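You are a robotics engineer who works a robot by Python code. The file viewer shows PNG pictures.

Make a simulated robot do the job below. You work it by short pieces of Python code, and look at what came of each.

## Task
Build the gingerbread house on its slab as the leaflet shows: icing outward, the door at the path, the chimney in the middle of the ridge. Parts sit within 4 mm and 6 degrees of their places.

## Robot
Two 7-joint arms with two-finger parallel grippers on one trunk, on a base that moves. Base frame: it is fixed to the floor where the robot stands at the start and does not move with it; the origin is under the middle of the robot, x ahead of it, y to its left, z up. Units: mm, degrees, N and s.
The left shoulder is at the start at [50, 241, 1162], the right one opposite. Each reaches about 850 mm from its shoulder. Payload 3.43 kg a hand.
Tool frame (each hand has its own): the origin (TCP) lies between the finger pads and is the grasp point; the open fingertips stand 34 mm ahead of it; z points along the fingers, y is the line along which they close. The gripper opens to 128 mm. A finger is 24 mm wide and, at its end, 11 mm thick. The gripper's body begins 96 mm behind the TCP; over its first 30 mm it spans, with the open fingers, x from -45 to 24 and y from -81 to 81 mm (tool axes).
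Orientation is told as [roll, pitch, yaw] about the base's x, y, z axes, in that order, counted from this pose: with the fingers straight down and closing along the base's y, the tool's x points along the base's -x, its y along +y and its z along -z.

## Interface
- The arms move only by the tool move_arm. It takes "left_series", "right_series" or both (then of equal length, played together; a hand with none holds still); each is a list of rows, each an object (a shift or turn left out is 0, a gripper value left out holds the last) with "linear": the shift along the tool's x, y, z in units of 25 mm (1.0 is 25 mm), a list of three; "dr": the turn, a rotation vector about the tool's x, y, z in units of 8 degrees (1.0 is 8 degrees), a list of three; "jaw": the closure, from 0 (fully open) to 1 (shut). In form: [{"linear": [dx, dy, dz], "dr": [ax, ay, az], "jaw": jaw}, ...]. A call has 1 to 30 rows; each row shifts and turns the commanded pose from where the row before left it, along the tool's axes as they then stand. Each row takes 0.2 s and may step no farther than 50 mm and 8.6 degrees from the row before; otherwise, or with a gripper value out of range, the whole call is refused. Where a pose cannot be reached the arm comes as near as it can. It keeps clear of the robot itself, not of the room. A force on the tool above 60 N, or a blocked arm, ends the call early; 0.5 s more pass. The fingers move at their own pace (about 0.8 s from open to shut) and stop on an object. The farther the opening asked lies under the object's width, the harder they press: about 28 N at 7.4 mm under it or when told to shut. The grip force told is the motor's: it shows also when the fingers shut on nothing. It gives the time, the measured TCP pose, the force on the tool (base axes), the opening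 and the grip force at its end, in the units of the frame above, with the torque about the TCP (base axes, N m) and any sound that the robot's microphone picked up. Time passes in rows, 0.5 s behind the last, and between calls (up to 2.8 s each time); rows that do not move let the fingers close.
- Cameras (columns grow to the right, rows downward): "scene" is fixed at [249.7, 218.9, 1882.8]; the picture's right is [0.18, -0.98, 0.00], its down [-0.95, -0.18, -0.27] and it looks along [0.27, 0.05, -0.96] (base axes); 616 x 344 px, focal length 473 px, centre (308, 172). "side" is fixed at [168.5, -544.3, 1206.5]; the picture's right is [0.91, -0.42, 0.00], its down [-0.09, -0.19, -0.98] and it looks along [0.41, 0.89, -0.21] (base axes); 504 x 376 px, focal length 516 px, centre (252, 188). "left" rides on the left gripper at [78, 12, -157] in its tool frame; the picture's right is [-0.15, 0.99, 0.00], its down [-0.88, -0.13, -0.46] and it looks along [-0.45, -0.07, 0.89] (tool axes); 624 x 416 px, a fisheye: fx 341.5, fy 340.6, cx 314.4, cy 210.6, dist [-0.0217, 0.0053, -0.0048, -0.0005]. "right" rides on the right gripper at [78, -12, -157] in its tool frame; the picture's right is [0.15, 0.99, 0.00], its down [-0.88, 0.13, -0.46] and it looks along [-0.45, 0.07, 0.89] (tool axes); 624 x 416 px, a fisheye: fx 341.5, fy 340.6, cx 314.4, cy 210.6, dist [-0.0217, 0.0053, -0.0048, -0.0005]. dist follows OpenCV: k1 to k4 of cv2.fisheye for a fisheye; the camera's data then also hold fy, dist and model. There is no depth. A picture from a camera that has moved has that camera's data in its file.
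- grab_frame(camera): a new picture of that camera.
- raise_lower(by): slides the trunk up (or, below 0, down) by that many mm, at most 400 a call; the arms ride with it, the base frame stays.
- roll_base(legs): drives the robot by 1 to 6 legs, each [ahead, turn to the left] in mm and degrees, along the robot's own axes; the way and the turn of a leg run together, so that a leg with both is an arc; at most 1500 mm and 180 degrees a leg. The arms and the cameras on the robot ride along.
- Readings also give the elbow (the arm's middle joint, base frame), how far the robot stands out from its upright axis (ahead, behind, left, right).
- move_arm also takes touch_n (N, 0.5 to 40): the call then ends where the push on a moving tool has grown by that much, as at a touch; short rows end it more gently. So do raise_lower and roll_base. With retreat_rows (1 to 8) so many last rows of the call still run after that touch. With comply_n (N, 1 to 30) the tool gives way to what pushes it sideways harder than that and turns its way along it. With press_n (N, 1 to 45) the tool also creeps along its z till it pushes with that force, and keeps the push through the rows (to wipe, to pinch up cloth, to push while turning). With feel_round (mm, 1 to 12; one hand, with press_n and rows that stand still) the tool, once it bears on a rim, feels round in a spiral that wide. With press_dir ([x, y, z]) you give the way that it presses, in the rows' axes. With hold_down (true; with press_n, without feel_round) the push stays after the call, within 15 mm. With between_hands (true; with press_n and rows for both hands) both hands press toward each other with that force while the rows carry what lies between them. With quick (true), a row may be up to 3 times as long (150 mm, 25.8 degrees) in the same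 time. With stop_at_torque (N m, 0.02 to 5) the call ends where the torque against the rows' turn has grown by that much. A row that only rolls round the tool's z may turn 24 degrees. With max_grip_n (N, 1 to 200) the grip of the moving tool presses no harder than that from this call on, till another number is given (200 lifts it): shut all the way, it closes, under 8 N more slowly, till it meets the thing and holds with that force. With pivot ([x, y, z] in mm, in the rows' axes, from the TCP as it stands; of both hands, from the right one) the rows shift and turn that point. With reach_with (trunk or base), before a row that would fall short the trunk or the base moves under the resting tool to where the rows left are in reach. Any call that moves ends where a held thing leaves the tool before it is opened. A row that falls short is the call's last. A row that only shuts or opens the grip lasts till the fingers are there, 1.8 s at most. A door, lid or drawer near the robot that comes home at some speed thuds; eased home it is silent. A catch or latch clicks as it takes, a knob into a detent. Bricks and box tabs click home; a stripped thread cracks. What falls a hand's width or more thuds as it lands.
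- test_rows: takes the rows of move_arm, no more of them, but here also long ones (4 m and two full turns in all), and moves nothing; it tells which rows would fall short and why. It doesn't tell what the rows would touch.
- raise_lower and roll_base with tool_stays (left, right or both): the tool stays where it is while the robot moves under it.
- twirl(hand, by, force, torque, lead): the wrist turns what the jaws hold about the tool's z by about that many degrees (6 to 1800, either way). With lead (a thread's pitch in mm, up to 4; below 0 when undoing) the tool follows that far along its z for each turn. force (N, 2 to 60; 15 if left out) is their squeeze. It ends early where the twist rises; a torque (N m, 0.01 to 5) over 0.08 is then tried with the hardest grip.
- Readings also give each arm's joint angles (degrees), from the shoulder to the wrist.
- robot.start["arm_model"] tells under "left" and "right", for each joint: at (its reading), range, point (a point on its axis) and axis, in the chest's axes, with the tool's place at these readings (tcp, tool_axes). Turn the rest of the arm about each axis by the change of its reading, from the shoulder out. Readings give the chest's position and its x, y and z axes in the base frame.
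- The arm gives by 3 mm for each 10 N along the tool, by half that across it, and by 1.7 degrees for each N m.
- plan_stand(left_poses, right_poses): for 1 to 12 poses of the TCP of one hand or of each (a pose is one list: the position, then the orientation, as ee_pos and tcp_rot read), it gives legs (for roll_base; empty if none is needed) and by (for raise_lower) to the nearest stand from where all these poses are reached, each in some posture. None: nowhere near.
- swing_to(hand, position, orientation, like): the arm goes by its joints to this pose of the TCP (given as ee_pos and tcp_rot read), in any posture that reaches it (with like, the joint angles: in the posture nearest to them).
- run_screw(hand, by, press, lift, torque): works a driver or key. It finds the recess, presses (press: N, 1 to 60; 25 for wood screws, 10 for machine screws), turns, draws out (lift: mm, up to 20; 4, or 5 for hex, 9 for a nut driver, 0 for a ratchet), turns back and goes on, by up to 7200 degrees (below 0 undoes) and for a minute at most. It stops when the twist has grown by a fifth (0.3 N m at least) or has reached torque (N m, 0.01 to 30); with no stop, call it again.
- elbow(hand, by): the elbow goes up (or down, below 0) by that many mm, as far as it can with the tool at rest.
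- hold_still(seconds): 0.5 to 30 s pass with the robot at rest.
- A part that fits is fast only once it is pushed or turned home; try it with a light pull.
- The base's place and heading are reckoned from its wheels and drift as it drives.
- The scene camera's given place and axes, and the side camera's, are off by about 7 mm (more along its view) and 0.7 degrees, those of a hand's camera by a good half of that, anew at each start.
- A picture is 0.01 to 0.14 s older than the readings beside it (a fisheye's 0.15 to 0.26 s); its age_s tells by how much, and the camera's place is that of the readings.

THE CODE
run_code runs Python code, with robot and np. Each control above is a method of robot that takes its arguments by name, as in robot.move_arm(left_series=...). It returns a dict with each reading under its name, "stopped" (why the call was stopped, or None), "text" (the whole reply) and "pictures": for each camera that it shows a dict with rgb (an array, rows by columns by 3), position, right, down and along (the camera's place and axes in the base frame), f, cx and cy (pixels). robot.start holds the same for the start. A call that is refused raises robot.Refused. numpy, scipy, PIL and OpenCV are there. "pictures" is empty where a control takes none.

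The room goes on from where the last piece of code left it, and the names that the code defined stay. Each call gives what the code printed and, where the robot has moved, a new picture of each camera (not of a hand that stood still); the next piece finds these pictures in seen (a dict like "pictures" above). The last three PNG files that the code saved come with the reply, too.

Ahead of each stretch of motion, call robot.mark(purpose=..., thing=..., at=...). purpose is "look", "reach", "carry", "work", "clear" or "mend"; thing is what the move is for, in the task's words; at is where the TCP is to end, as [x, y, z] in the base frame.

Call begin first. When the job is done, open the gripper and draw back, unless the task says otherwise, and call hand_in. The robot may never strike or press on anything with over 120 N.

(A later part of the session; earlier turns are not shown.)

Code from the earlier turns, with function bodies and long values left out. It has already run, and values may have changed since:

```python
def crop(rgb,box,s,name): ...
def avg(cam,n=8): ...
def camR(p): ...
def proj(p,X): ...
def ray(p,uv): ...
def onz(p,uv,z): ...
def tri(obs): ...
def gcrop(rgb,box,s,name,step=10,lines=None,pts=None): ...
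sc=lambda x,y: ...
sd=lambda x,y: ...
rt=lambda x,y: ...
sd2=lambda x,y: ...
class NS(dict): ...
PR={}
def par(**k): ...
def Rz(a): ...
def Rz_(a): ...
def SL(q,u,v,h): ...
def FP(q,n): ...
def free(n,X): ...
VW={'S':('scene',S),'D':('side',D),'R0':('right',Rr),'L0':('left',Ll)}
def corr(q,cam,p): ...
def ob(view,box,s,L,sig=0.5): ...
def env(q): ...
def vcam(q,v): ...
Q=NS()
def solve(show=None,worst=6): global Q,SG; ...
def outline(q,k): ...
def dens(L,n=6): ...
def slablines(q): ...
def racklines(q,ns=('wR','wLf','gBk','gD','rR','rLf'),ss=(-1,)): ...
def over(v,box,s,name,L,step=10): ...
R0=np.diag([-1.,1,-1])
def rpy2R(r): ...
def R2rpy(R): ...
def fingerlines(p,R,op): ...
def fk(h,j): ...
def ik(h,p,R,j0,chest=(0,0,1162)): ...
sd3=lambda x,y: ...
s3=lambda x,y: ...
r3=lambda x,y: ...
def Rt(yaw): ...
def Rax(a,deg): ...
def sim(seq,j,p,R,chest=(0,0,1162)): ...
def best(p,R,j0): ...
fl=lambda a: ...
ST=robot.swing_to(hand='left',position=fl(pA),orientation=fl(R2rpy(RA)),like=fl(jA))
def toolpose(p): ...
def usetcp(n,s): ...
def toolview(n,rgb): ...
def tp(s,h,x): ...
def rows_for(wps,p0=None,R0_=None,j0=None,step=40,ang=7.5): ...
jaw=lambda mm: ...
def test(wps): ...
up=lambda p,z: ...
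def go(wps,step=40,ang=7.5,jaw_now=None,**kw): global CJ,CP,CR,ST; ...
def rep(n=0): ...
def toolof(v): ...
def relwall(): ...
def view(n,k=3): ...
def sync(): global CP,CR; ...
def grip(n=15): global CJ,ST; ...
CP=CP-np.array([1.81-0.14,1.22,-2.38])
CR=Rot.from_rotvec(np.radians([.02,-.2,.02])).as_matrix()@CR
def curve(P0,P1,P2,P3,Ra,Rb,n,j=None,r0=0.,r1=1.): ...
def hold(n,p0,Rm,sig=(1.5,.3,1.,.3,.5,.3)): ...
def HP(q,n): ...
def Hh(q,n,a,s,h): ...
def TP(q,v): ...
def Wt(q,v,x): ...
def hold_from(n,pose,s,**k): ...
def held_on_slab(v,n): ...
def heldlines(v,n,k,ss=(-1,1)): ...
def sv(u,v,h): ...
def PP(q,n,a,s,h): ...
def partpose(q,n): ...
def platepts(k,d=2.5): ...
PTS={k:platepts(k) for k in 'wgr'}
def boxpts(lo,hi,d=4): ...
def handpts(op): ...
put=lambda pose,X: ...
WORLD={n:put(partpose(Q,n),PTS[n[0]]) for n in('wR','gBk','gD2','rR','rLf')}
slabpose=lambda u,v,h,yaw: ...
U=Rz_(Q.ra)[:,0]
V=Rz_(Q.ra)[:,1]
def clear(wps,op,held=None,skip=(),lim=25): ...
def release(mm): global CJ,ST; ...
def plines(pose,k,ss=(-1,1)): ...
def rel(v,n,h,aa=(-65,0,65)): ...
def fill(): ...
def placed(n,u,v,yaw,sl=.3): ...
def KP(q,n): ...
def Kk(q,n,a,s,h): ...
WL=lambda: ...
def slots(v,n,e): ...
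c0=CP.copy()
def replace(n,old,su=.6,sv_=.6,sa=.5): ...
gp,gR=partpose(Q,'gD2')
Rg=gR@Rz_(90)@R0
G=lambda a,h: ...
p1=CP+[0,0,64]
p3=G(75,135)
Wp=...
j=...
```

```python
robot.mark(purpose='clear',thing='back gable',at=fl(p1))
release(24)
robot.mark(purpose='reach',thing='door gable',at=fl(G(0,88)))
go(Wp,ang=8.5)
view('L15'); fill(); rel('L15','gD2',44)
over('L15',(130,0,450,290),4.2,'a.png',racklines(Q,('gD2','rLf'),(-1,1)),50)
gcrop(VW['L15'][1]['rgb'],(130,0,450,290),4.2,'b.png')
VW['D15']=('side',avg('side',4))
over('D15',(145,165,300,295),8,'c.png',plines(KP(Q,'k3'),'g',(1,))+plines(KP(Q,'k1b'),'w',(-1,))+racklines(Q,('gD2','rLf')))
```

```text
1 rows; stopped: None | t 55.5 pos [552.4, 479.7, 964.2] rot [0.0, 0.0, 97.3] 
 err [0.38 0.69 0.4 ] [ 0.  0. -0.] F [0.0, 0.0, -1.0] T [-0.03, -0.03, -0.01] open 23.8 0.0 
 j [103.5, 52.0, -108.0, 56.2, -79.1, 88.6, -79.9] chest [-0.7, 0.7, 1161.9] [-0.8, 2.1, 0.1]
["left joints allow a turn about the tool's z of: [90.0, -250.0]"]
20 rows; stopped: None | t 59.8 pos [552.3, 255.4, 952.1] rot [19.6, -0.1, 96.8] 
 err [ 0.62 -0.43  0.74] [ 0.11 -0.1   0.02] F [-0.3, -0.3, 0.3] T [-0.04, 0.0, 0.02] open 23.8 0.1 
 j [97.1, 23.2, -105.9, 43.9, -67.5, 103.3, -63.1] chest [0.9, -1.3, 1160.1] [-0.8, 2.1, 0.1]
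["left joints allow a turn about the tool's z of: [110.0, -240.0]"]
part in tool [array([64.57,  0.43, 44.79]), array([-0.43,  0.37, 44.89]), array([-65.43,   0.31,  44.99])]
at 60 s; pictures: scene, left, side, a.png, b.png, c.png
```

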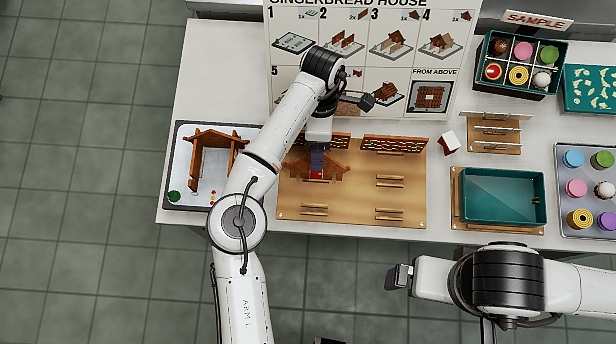

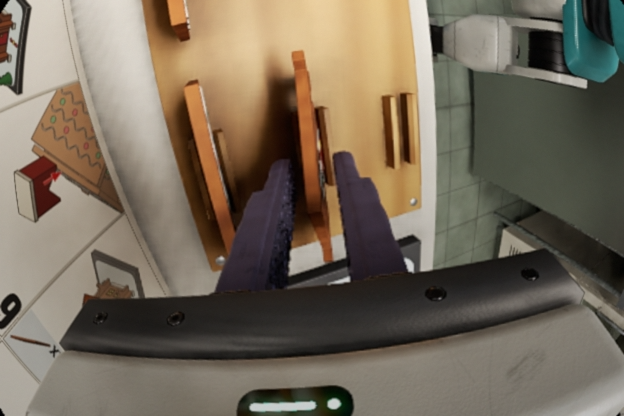

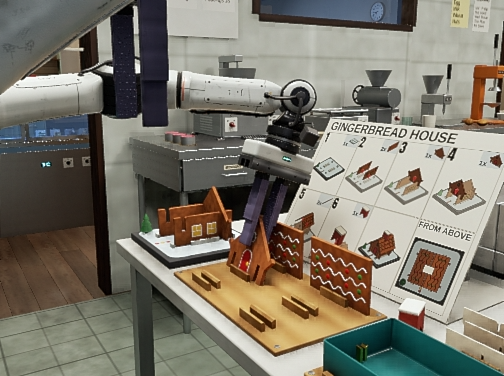

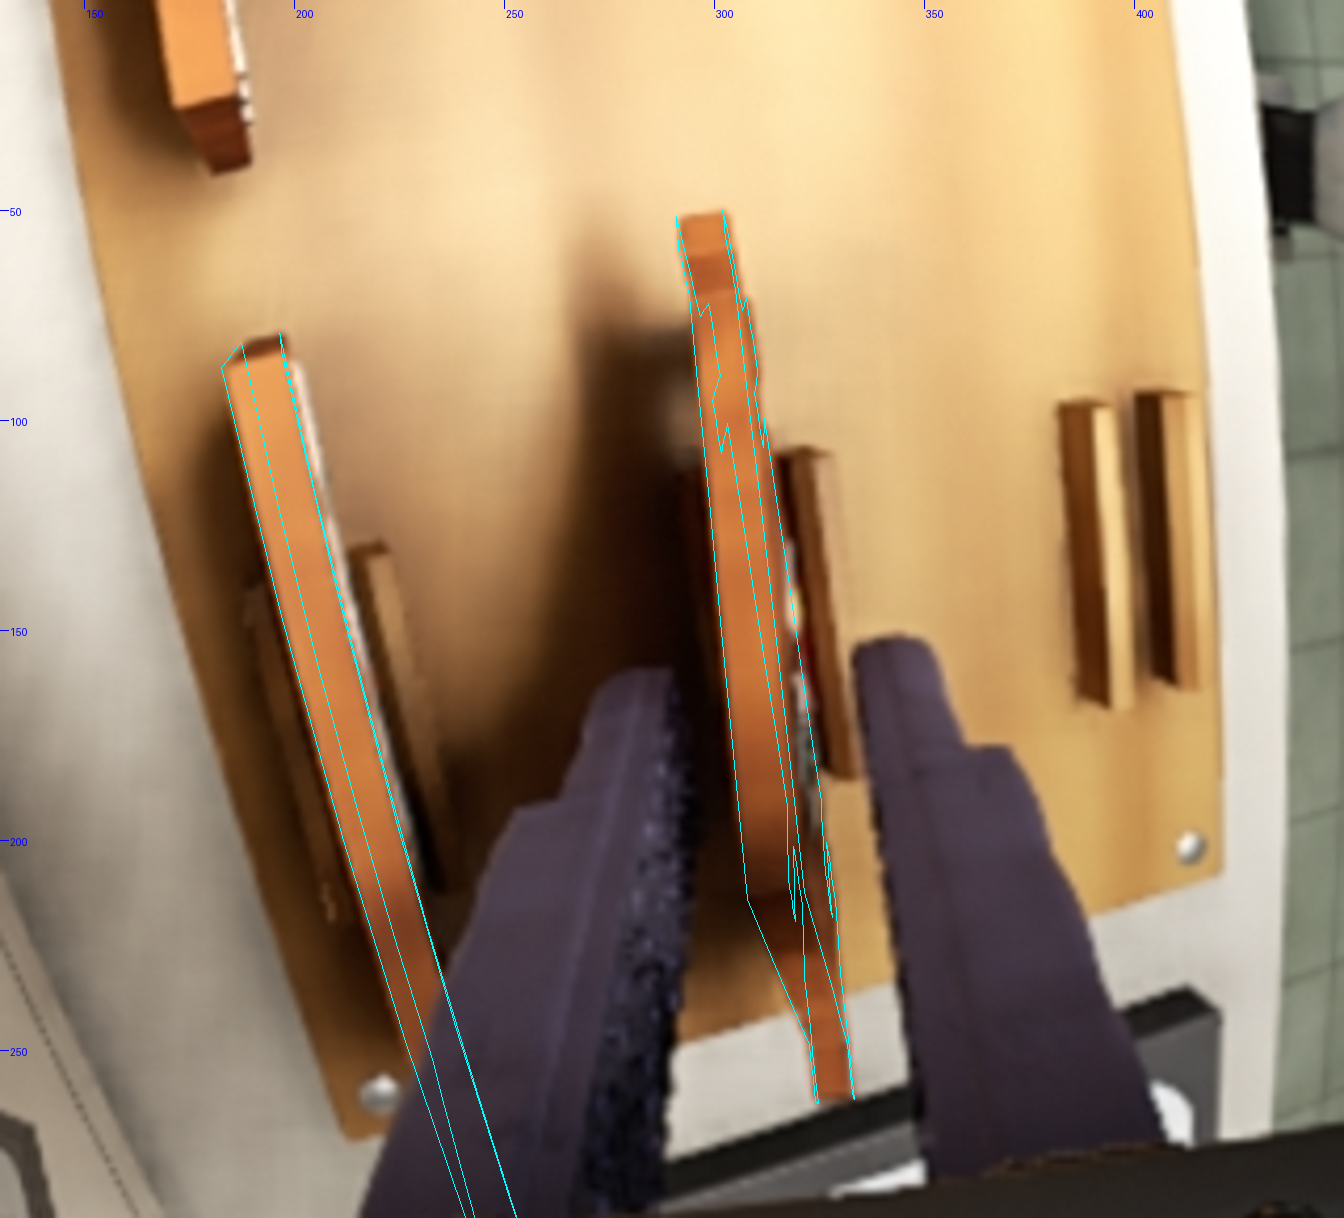

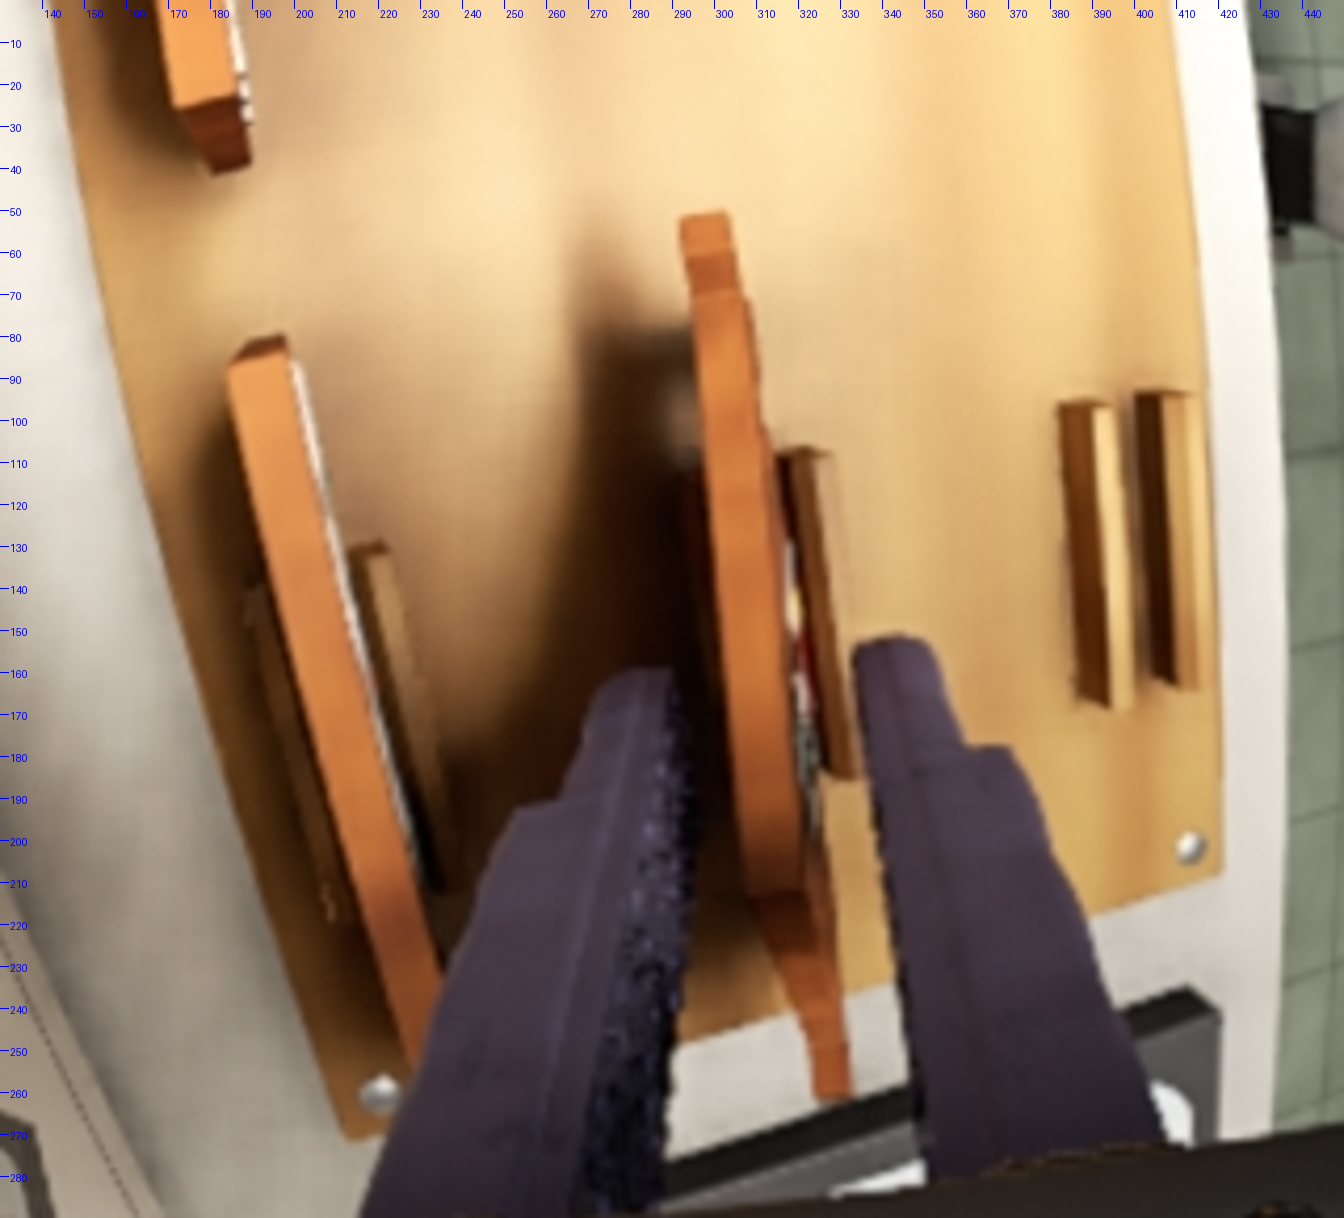

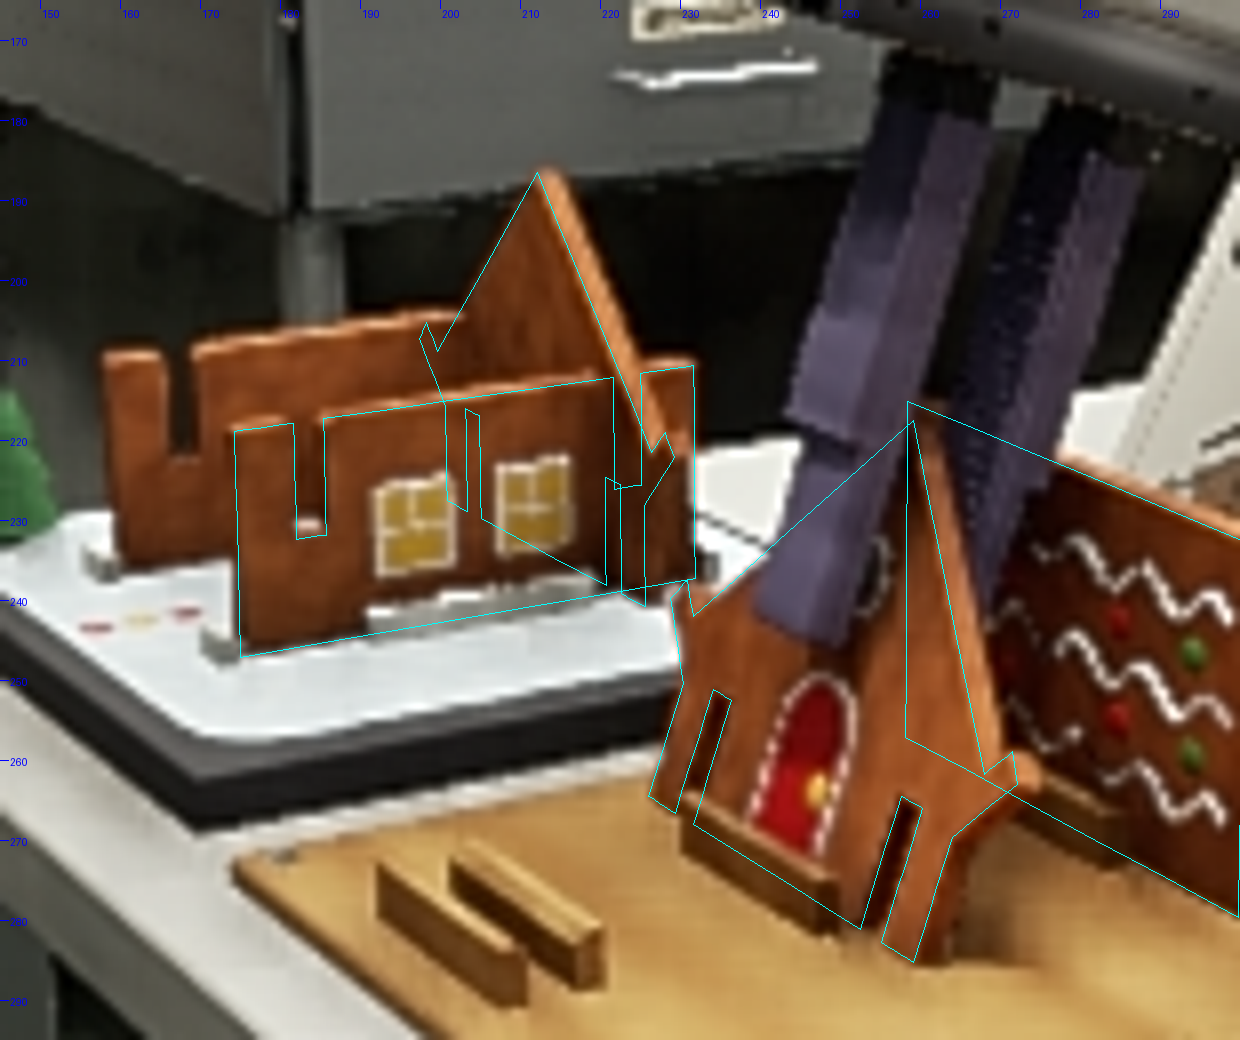

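```python
ob('L15',(130,0),4.2,[("P('gD2',-gea,1,geh)",678,216),("P('gD2',-gea,-1,geh)",727,209),("P('gD2',gea,1,geh)",814,1103),("P('gD2',gea,-1,geh)",854,1098),("P('gD2',0,1,gH)",748,898),("P('gD2',0,-1,gH)",805,890),("P('rLf',-rL,1,rW)",225,367),("P('rLf',-rL,-1,rW)",283,349),("P('rR',rL,1,rW)",174,110),("P('rR',rL,-1,rW)",237,94),("P('rR',rL,1,0)",214,176),("P('rR',rL,-1,0)",253,165),("F('sNL')",1189,848),("F('sFL')",379,1095),("B(-sh,-sv,-ice)",1221,1016)])
grip(15); view('L16'); hold_from('g2',partpose(Q,'gD2'),ST); fill()
R1=Rax(V,-7)@CR; p1=gp+U*5+[0,0,22]-R1[:,2]*88; p3=SL(Q,-45.1,-0.7,172); Rp=Rt(Q.sa+90+0.6)
Wp=[(p1,R1,None,8)]+curve(p1,p1+[-35,0,110],p3+[0,-40,60],p3,R1,Rp,12,r1=0.5)+[(p3-[0,0,11],Rp,None,3)]
clear(Wp,5,('g2','g'),skip=('gD2',),lim=60)
print(robot.test_rows(left_series=rows_for(Wp,ang=8.5))['text'])
```

```text
1 rows; stopped: None | t 61.2 pos [551.0, 256.2, 951.7] rot [19.7, -0.1, 96.9] 
 err [-0.68  0.37  0.34] [ 0.1  -0.    0.12] F [0.3, 0.2, 1.2] T [-0.05, 0.07, -0.02] open 5.6 25.6 
 j [97.1, 23.1, -105.8, 43.6, -67.4, 103.5, -63.3] chest [0.8, -1.4, 1160.1] [-0.8, 2.1, 0.1]
["left joints allow a turn about the tool's z of: [110.0, -240.0]"]
held [ 0.53  0.   88.11] [ 0. -1. -0. -1. -0. -0.  0.  0. -1.]
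rows 20 clearances {'rR': (59.5, np.float64(0.2)), 'rLf': (22.9, np.float64(0.2)), 'slab': (54.3, np.float64(0.2)), 'railgD': (0.5, np.float64(0.2)), 'railrLf': (51.5, np.float64(0.2)), 'wall1': (13.2, np.float64(14.0)), 'wall2': (13.2, np.float64(14.0)), 'tree': (35.3, np.float64(14.0))}
every row is in reach
at 61 s; pictures: scene, left, side
```

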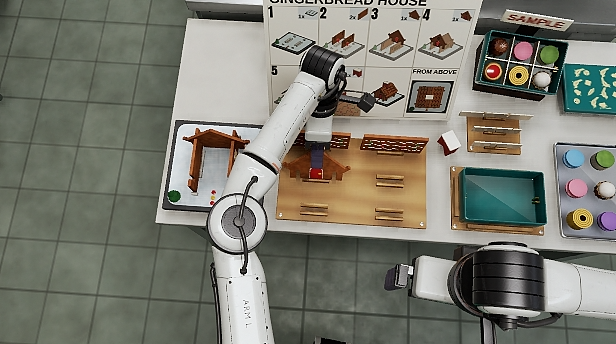

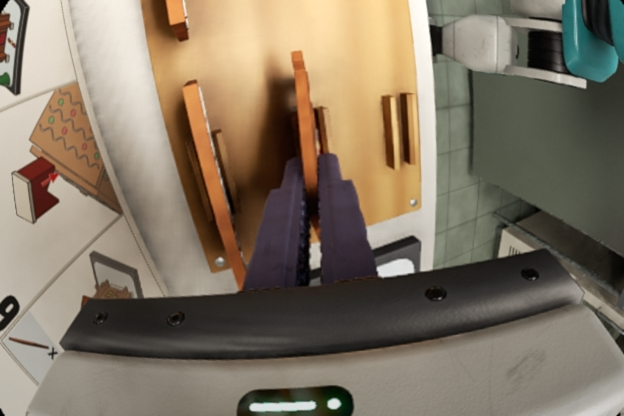

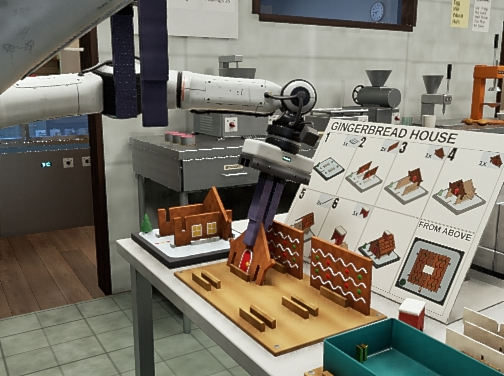

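```python
p1=gp+U*3.5+[0,0,22]-R1[:,2]*88
Wp=[(p1,R1,None,8)]+curve(p1,p1+[-35,0,110],p3+[0,-40,60],p3,R1,Rp,12,r1=0.5)+[(p3-[0,0,11],Rp,None,3)]
robot.mark(purpose='carry',thing='door gable',at=fl(SL(Q,-Q.ws,0,90)))
go(Wp,ang=8.5); del WORLD['gD2']
view('L17'); fill(); print(held_on_slab('L17','g2'))
WL=lambda:plines(KP(Q,'k1b'),'w')+plines(KP(Q,'k2b'),'w')+plines(KP(Q,'k3'),'g')
over('L17',(120,20,400,280),5,'a.png',heldlines('L17','g2','g')+WL(),50)
gcrop(VW['L17'][1]['rgb'],(120,20,400,280),5,'b.png')
VW['D17']=('side',avg('side',4))
over('D17',(140,130,255,255),9,'c.png',heldlines('L17','g2','g',(-1,)))
```

```text
20 rows; stopped: None | t 65.5 pos [463.9, 470.1, 1036.5] rot [-0.2, -0.2, 97.1] 
 err [ 0.97  1.19 -0.22] [ 0.22 -0.17 -0.19] F [-0.5, -0.3, -0.7] T [0.01, 0.02, 0.02] open 5.8 14.3 
 j [115.4, 68.2, -104.1, 83.0, -82.2, 100.5, -68.4] chest [0.1, 0.5, 1161.7] [-0.8, 2.1, 0.1]
["left joints allow a turn about the tool's z of: [100.0, -240.0]"]
(array([-43.69,   0.15,  72.67]), array([ 0.15, -0.2 ,  0.41]))
at 66 s; pictures: scene, left, side, a.png, b.png, c.png
```

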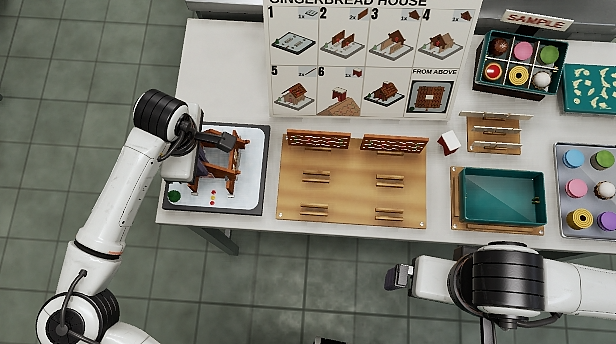

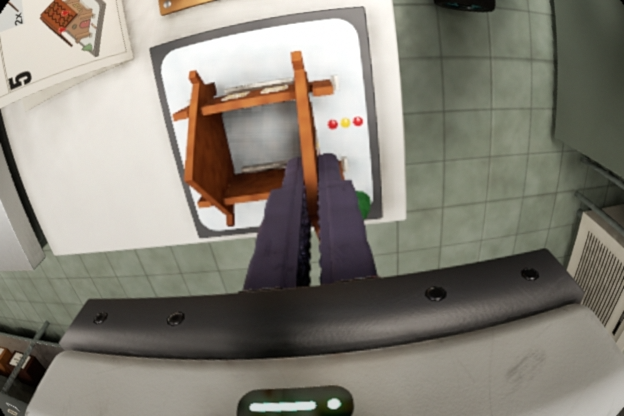

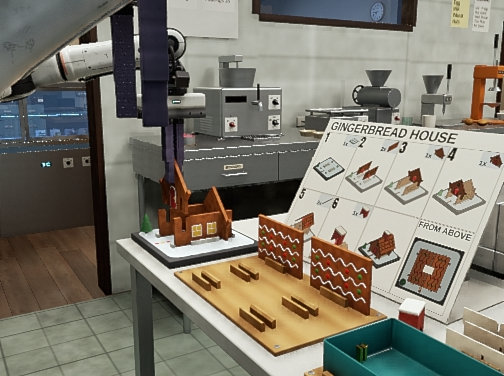

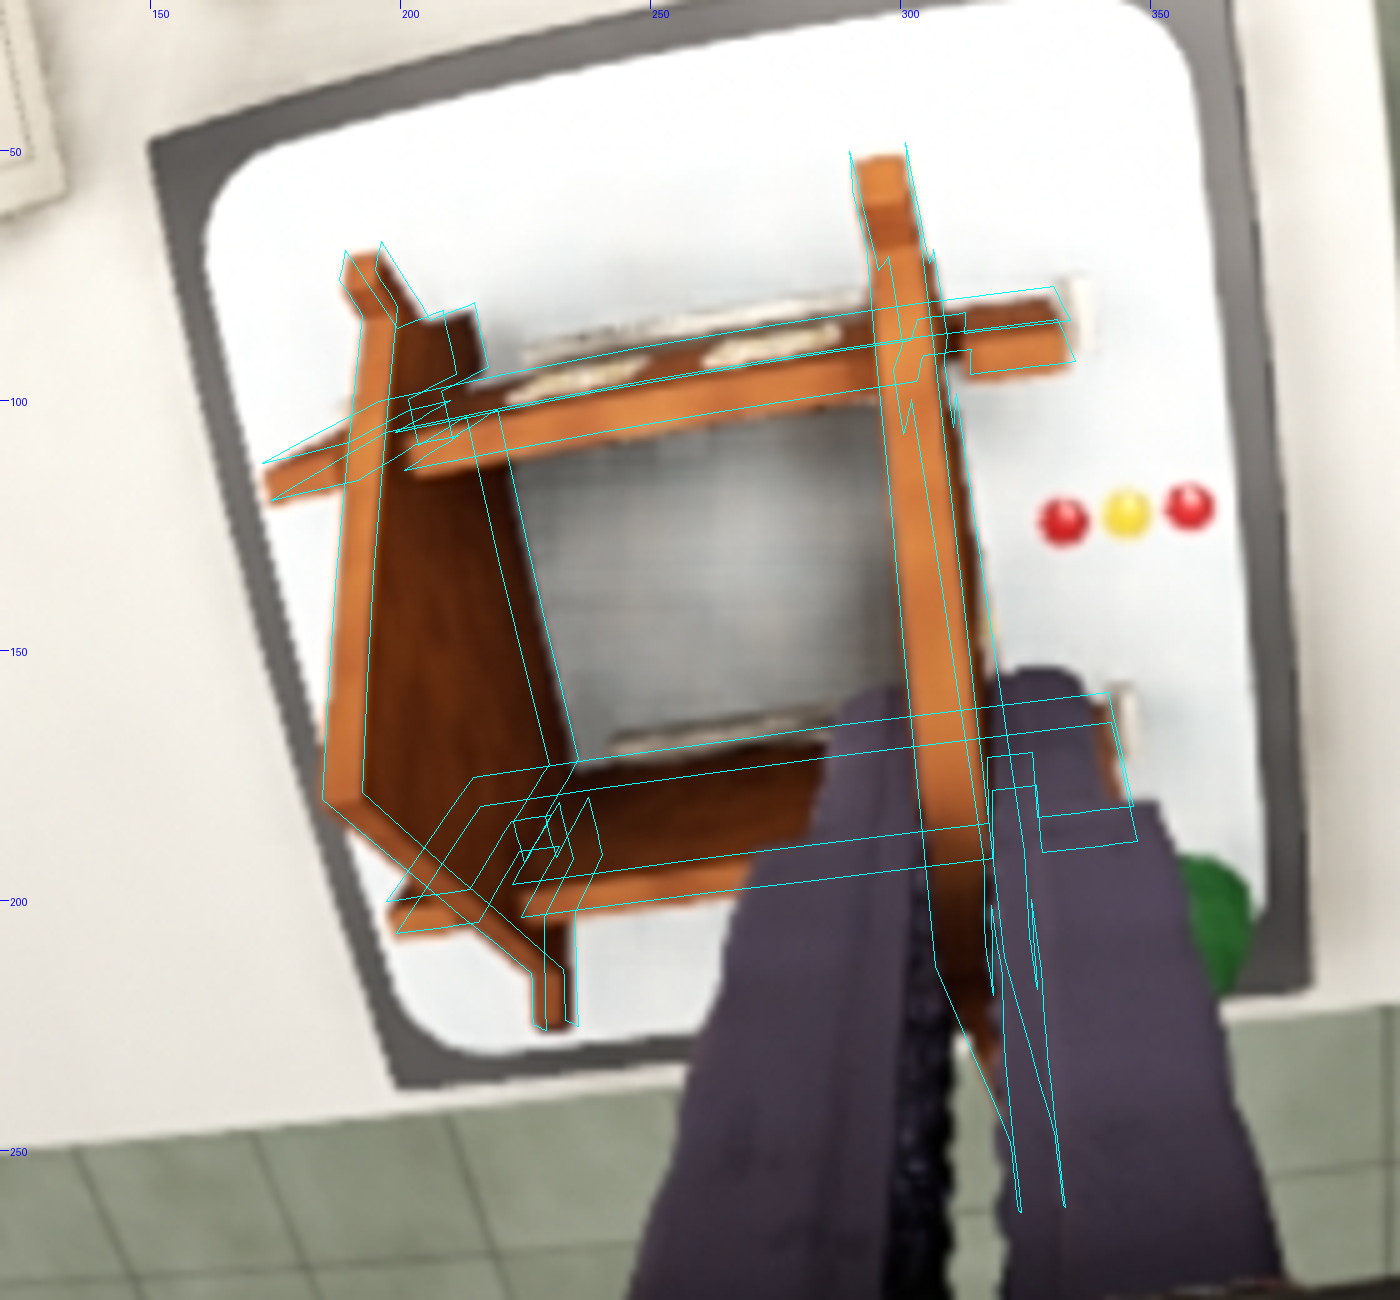

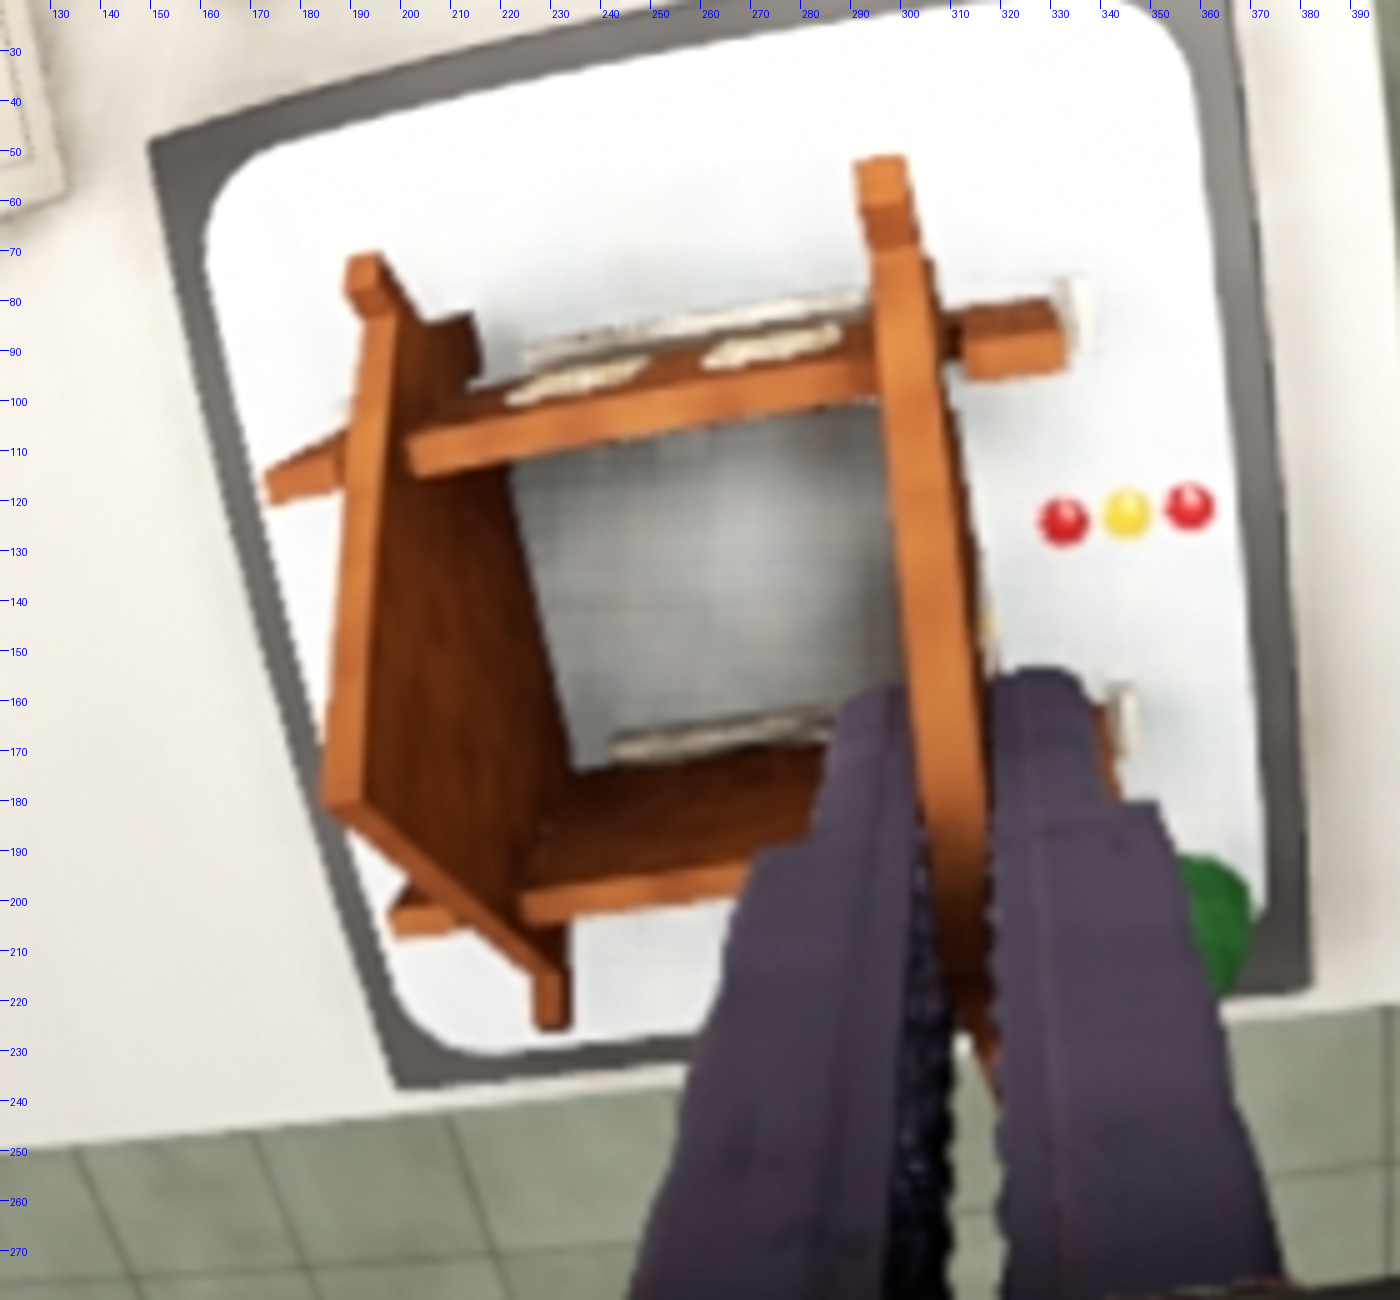

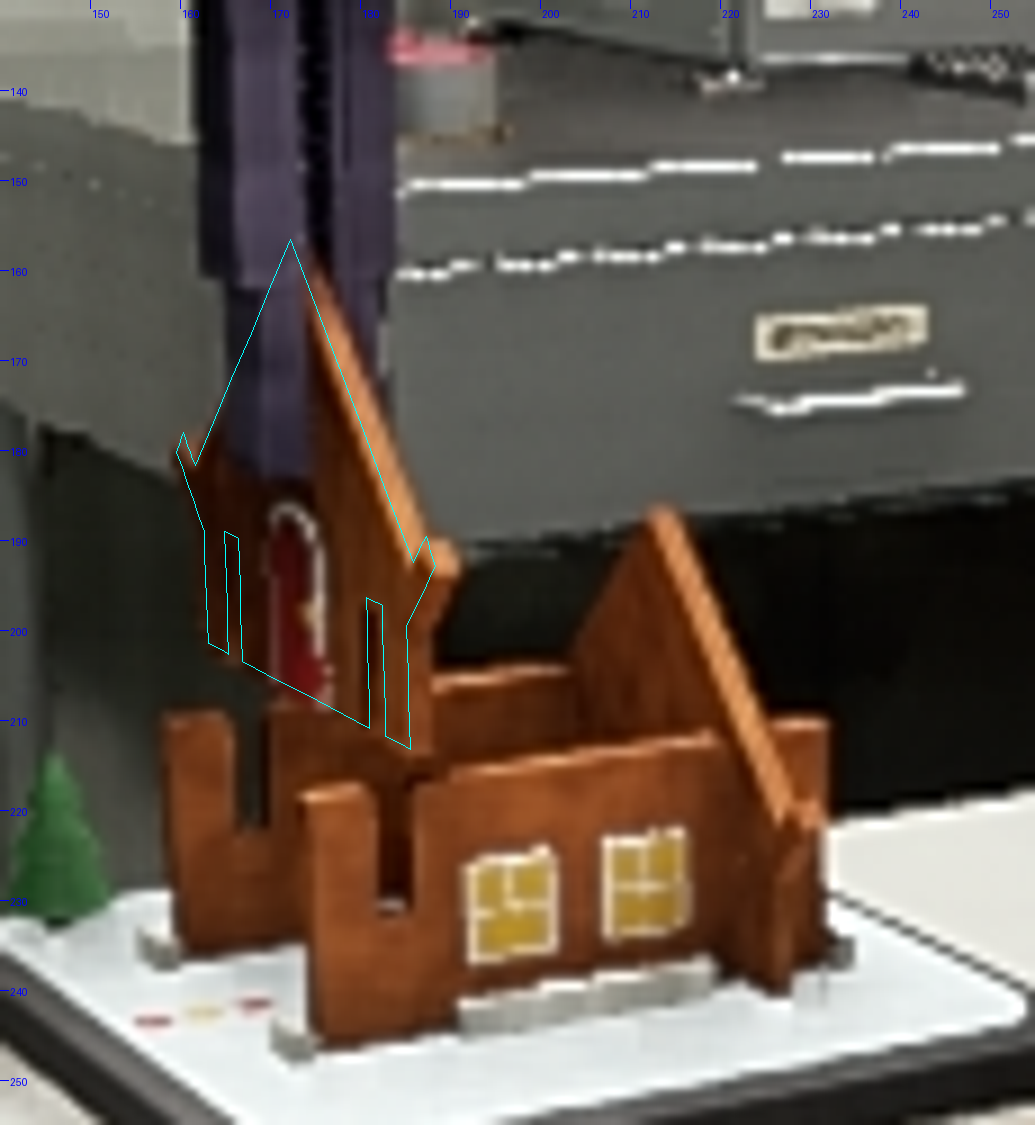

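```python
ob('T',(120,20),5,[("H('g2',-gea,1,geh)",852,160),("H('g2',-gea,-1,geh)",906,153),("H('g2',-gna,1,gnh)",870,252),("H('g2',-gna,-1,gnh)",918,246)])
ob('L17',(120,20),5,[("K('k1b',wL,-1,wH)",1063,334),("K('k1b',wL,1,wH)",1067,372),("K('k1b',-wL,-1,wH)",262,472),("K('k1b',-wL,1,wH)",270,508),("K('k2b',wL,1,wH)",387,910),("K('k2b',wL,-1,wH)",396,941),("K('k3',0,-1,gH)",320,810),("K('k3',0,1,gH)",361,803),("K('k3',gna,1,gnh)",395,317),("K('k3',gna,-1,gnh)",361,325),("K('k3',-gna,-1,gnh)",529,981),("K('k3',-gna,1,gnh)",561,977),("K('k3',gB,1,0)",472,310),("B(d2,0,.5)",1063,522),("B(d1,0,.5)",1127,513),("B(d0,0,.5)",1190,507),("B(sh,-sv,-ice)",146,141),("B(sh,sv,-ice)",397,1091),("B(-sh,sv,-ice)",1315,989)])
ob('D',(140,130),9,[("W('L17',H('g2',-gea,1,geh))",461,570),("K('k3',0,1,gH)",648,509),("K('k3',0,-1,gH)",675,505)])
solve(['g2','L17','k1b','k2b','k3','flr','gs','gn','gH','ws','t','r'],5)
print(held_on_slab('L17','g2'),HP(Q,'g2')[0])
f=lambda X:(Rz_(Q.sa).T@(X-SL(Q,0,0,0))).round(2)
print([f(Wt(Q,'L17',Hh(Q,'g2',a*Q.gs,0,0))) for a in(-1,1)],f(Kk(Q,'k1b',Q.ws,0,Q.wH)),f(Kk(Q,'k2b',-Q.ws,0,Q.wH)))
print('cmd-based',f(CP+CR@HP(Q,'g2')[0]))
```

```text
rms {'S': 0.25, 'D': 0.31, 'R0': 0.38, 'L0': 0.29, 'L1': 0.33, 'T': 0.48, 'L2': 0.26, 'L4': 0.43, 'L6': 0.44, 'L8': 0.49, 'L9': 0.25, 'L10': 0.23, 'L11': 0.31, 'L13': 0.36, 'L14': 0.28, 'L15': 0.36, 'L17': 0.23}
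   L8 B(rl,-ry+rg,rh) [ 0.99 -1.67]
   L8 B(-rl,-ry+rg,rh) [ 0.6  -1.81]
   L6 P('wR',wL,1,wH) [-1.63  0.  ]
   D W('L4',[0,fty,fz]) [ 0.4  -1.53]
   D [302.56, -39.4, 1160.5] [ 1.48 -0.37]
ra=6.68±0.15; t=6.38±0.06; ws=44.96±0.14; wsw=4.04±0.13; wsh=28.10±0.32; gH=104.97±0.32; gs=40.70±0.55; gsw=4.24±0.52; gsh=29.69±0.45; gna=62.02±0.15; gnh=42.54±0.33; rL=67.73±0.13; rW=84.41±0.30; rR_x=617.31±0.46; rR_y=98.51±0.43; rR_l=0.21±0.15; rR_a=0.07±0.16; rLf_x=598.24±0.35; rLf_y=260.93±0.32; rLf_l=0.04±0.15; rLf_a=0.05±0.16; ry=39.87±0.14; rg=7.65±0.16; rl=32.02±0.18; rh=7.81±0.58; right_t0=3.20±1.32; right_r0=0.14±0.15; right_t1=-1.36±1.38; right_r1=-0.35±0.13; right_t2=4.52±1.21; right_r2=0.21±0.08; tc_0=360.02±1.11; tc_1=584.10±3.63; tc_2=856.76±2.11; flr=1.61±0.42; k1b_u=0.42±0.25; k1b_v=-40.43±0.34; k1b_a=89.85±0.13; k1b_l=0.09±0.28; k1b_z=0.01±0.10; k1b_p=0.01±0.05; k2b_u=-0.76±0.29; k2b_v=39.78±0.33; k2b_a=-90.19±0.21; k2b_l=0.15±0.26; k2b_z=-0.01±0.10; k2b_p=-0.00±0.05; k3_u=44.71±0.42; k3_v=-0.62±0.29; k3_a=180.58±0.22; k3_l=0.02±0.28; k3_z=0.01±0.10; k3_p=0.01±0.05; g2_h0=-0.82±0.32; g2_h1=-0.04±0.25; g2_h2=0.64±0.84; g2_h3=0.01±0.29; g2_h4=-0.22±0.47; g2_h5=-0.02±0.22; L17_e0=-0.42±0.48; L17_e1=-1.14±0.52; L17_e2=0.19±0.45; L17_e3=-0.06±0.08; L17_e4=0.01±0.08; L17_e5=0.03±0.07
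(array([-44.51,  -0.16,  71.86]), array([ 0.31, -0.19,  0.49])) [-0.55 -0.05 88.75]
[array([-44.16, -40.87,  71.64]), array([-44.86,  40.54,  72.08])] [-44.53 -40.22  59.97] [-45.72  39.78  59.94]
cmd-based [-45.24  -0.24  71.97]
at 66 s; pictures: none, as the robot has not moved
```

```python
c0=CP.copy(); Rn=Rz_(0.2)@CR
go([(c0+sv(-.2,0,-7),Rn,None,3),(c0+sv(-.2,0,-22),Rn,None,2.5),(c0+sv(-.2,0,-66),Rn,None,5),(c0+sv(-.2,0,-72),Rn,None,1.2)],touch_n=7)
view('L18'); fill(); print(held_on_slab('L18','g2'))
VW['D18']=('side',avg('side',4))
over('D18',(140,165,255,260),10,'c.png',plines(slabpose(-45.1,-.2,Q.flr,.7),'g',(-1,))+plines(KP(Q,'k1b'),'w',(-1,)))
gcrop(VW['L18'][1]['rgb'],(90,20,400,300),4.5,'b.png')
```

```text
23 rows; stopped: None | t 70.4 pos [463.6, 468.7, 965.4] rot [-0.3, -0.1, 97.1] 
 err [ 0.87 -0.19  0.68] [ 0.14 -0.28 -0.39] F [-1.2, 0.7, 2.5] T [-0.07, -0.02, -0.02] open 5.8 14.7 
 j [109.0, 70.4, -107.7, 86.4, -84.0, 90.5, -67.8] chest [-0.2, -0.4, 1162.8] [-0.8, 2.1, 0.1]
["left joints allow a turn about the tool's z of: [100.0, -240.0]"]
(array([-44.13,  -0.37,   0.65]), array([ 0.26, -0.31,  0.46]))
at 70 s; pictures: scene, left, side, c.png, b.png
```

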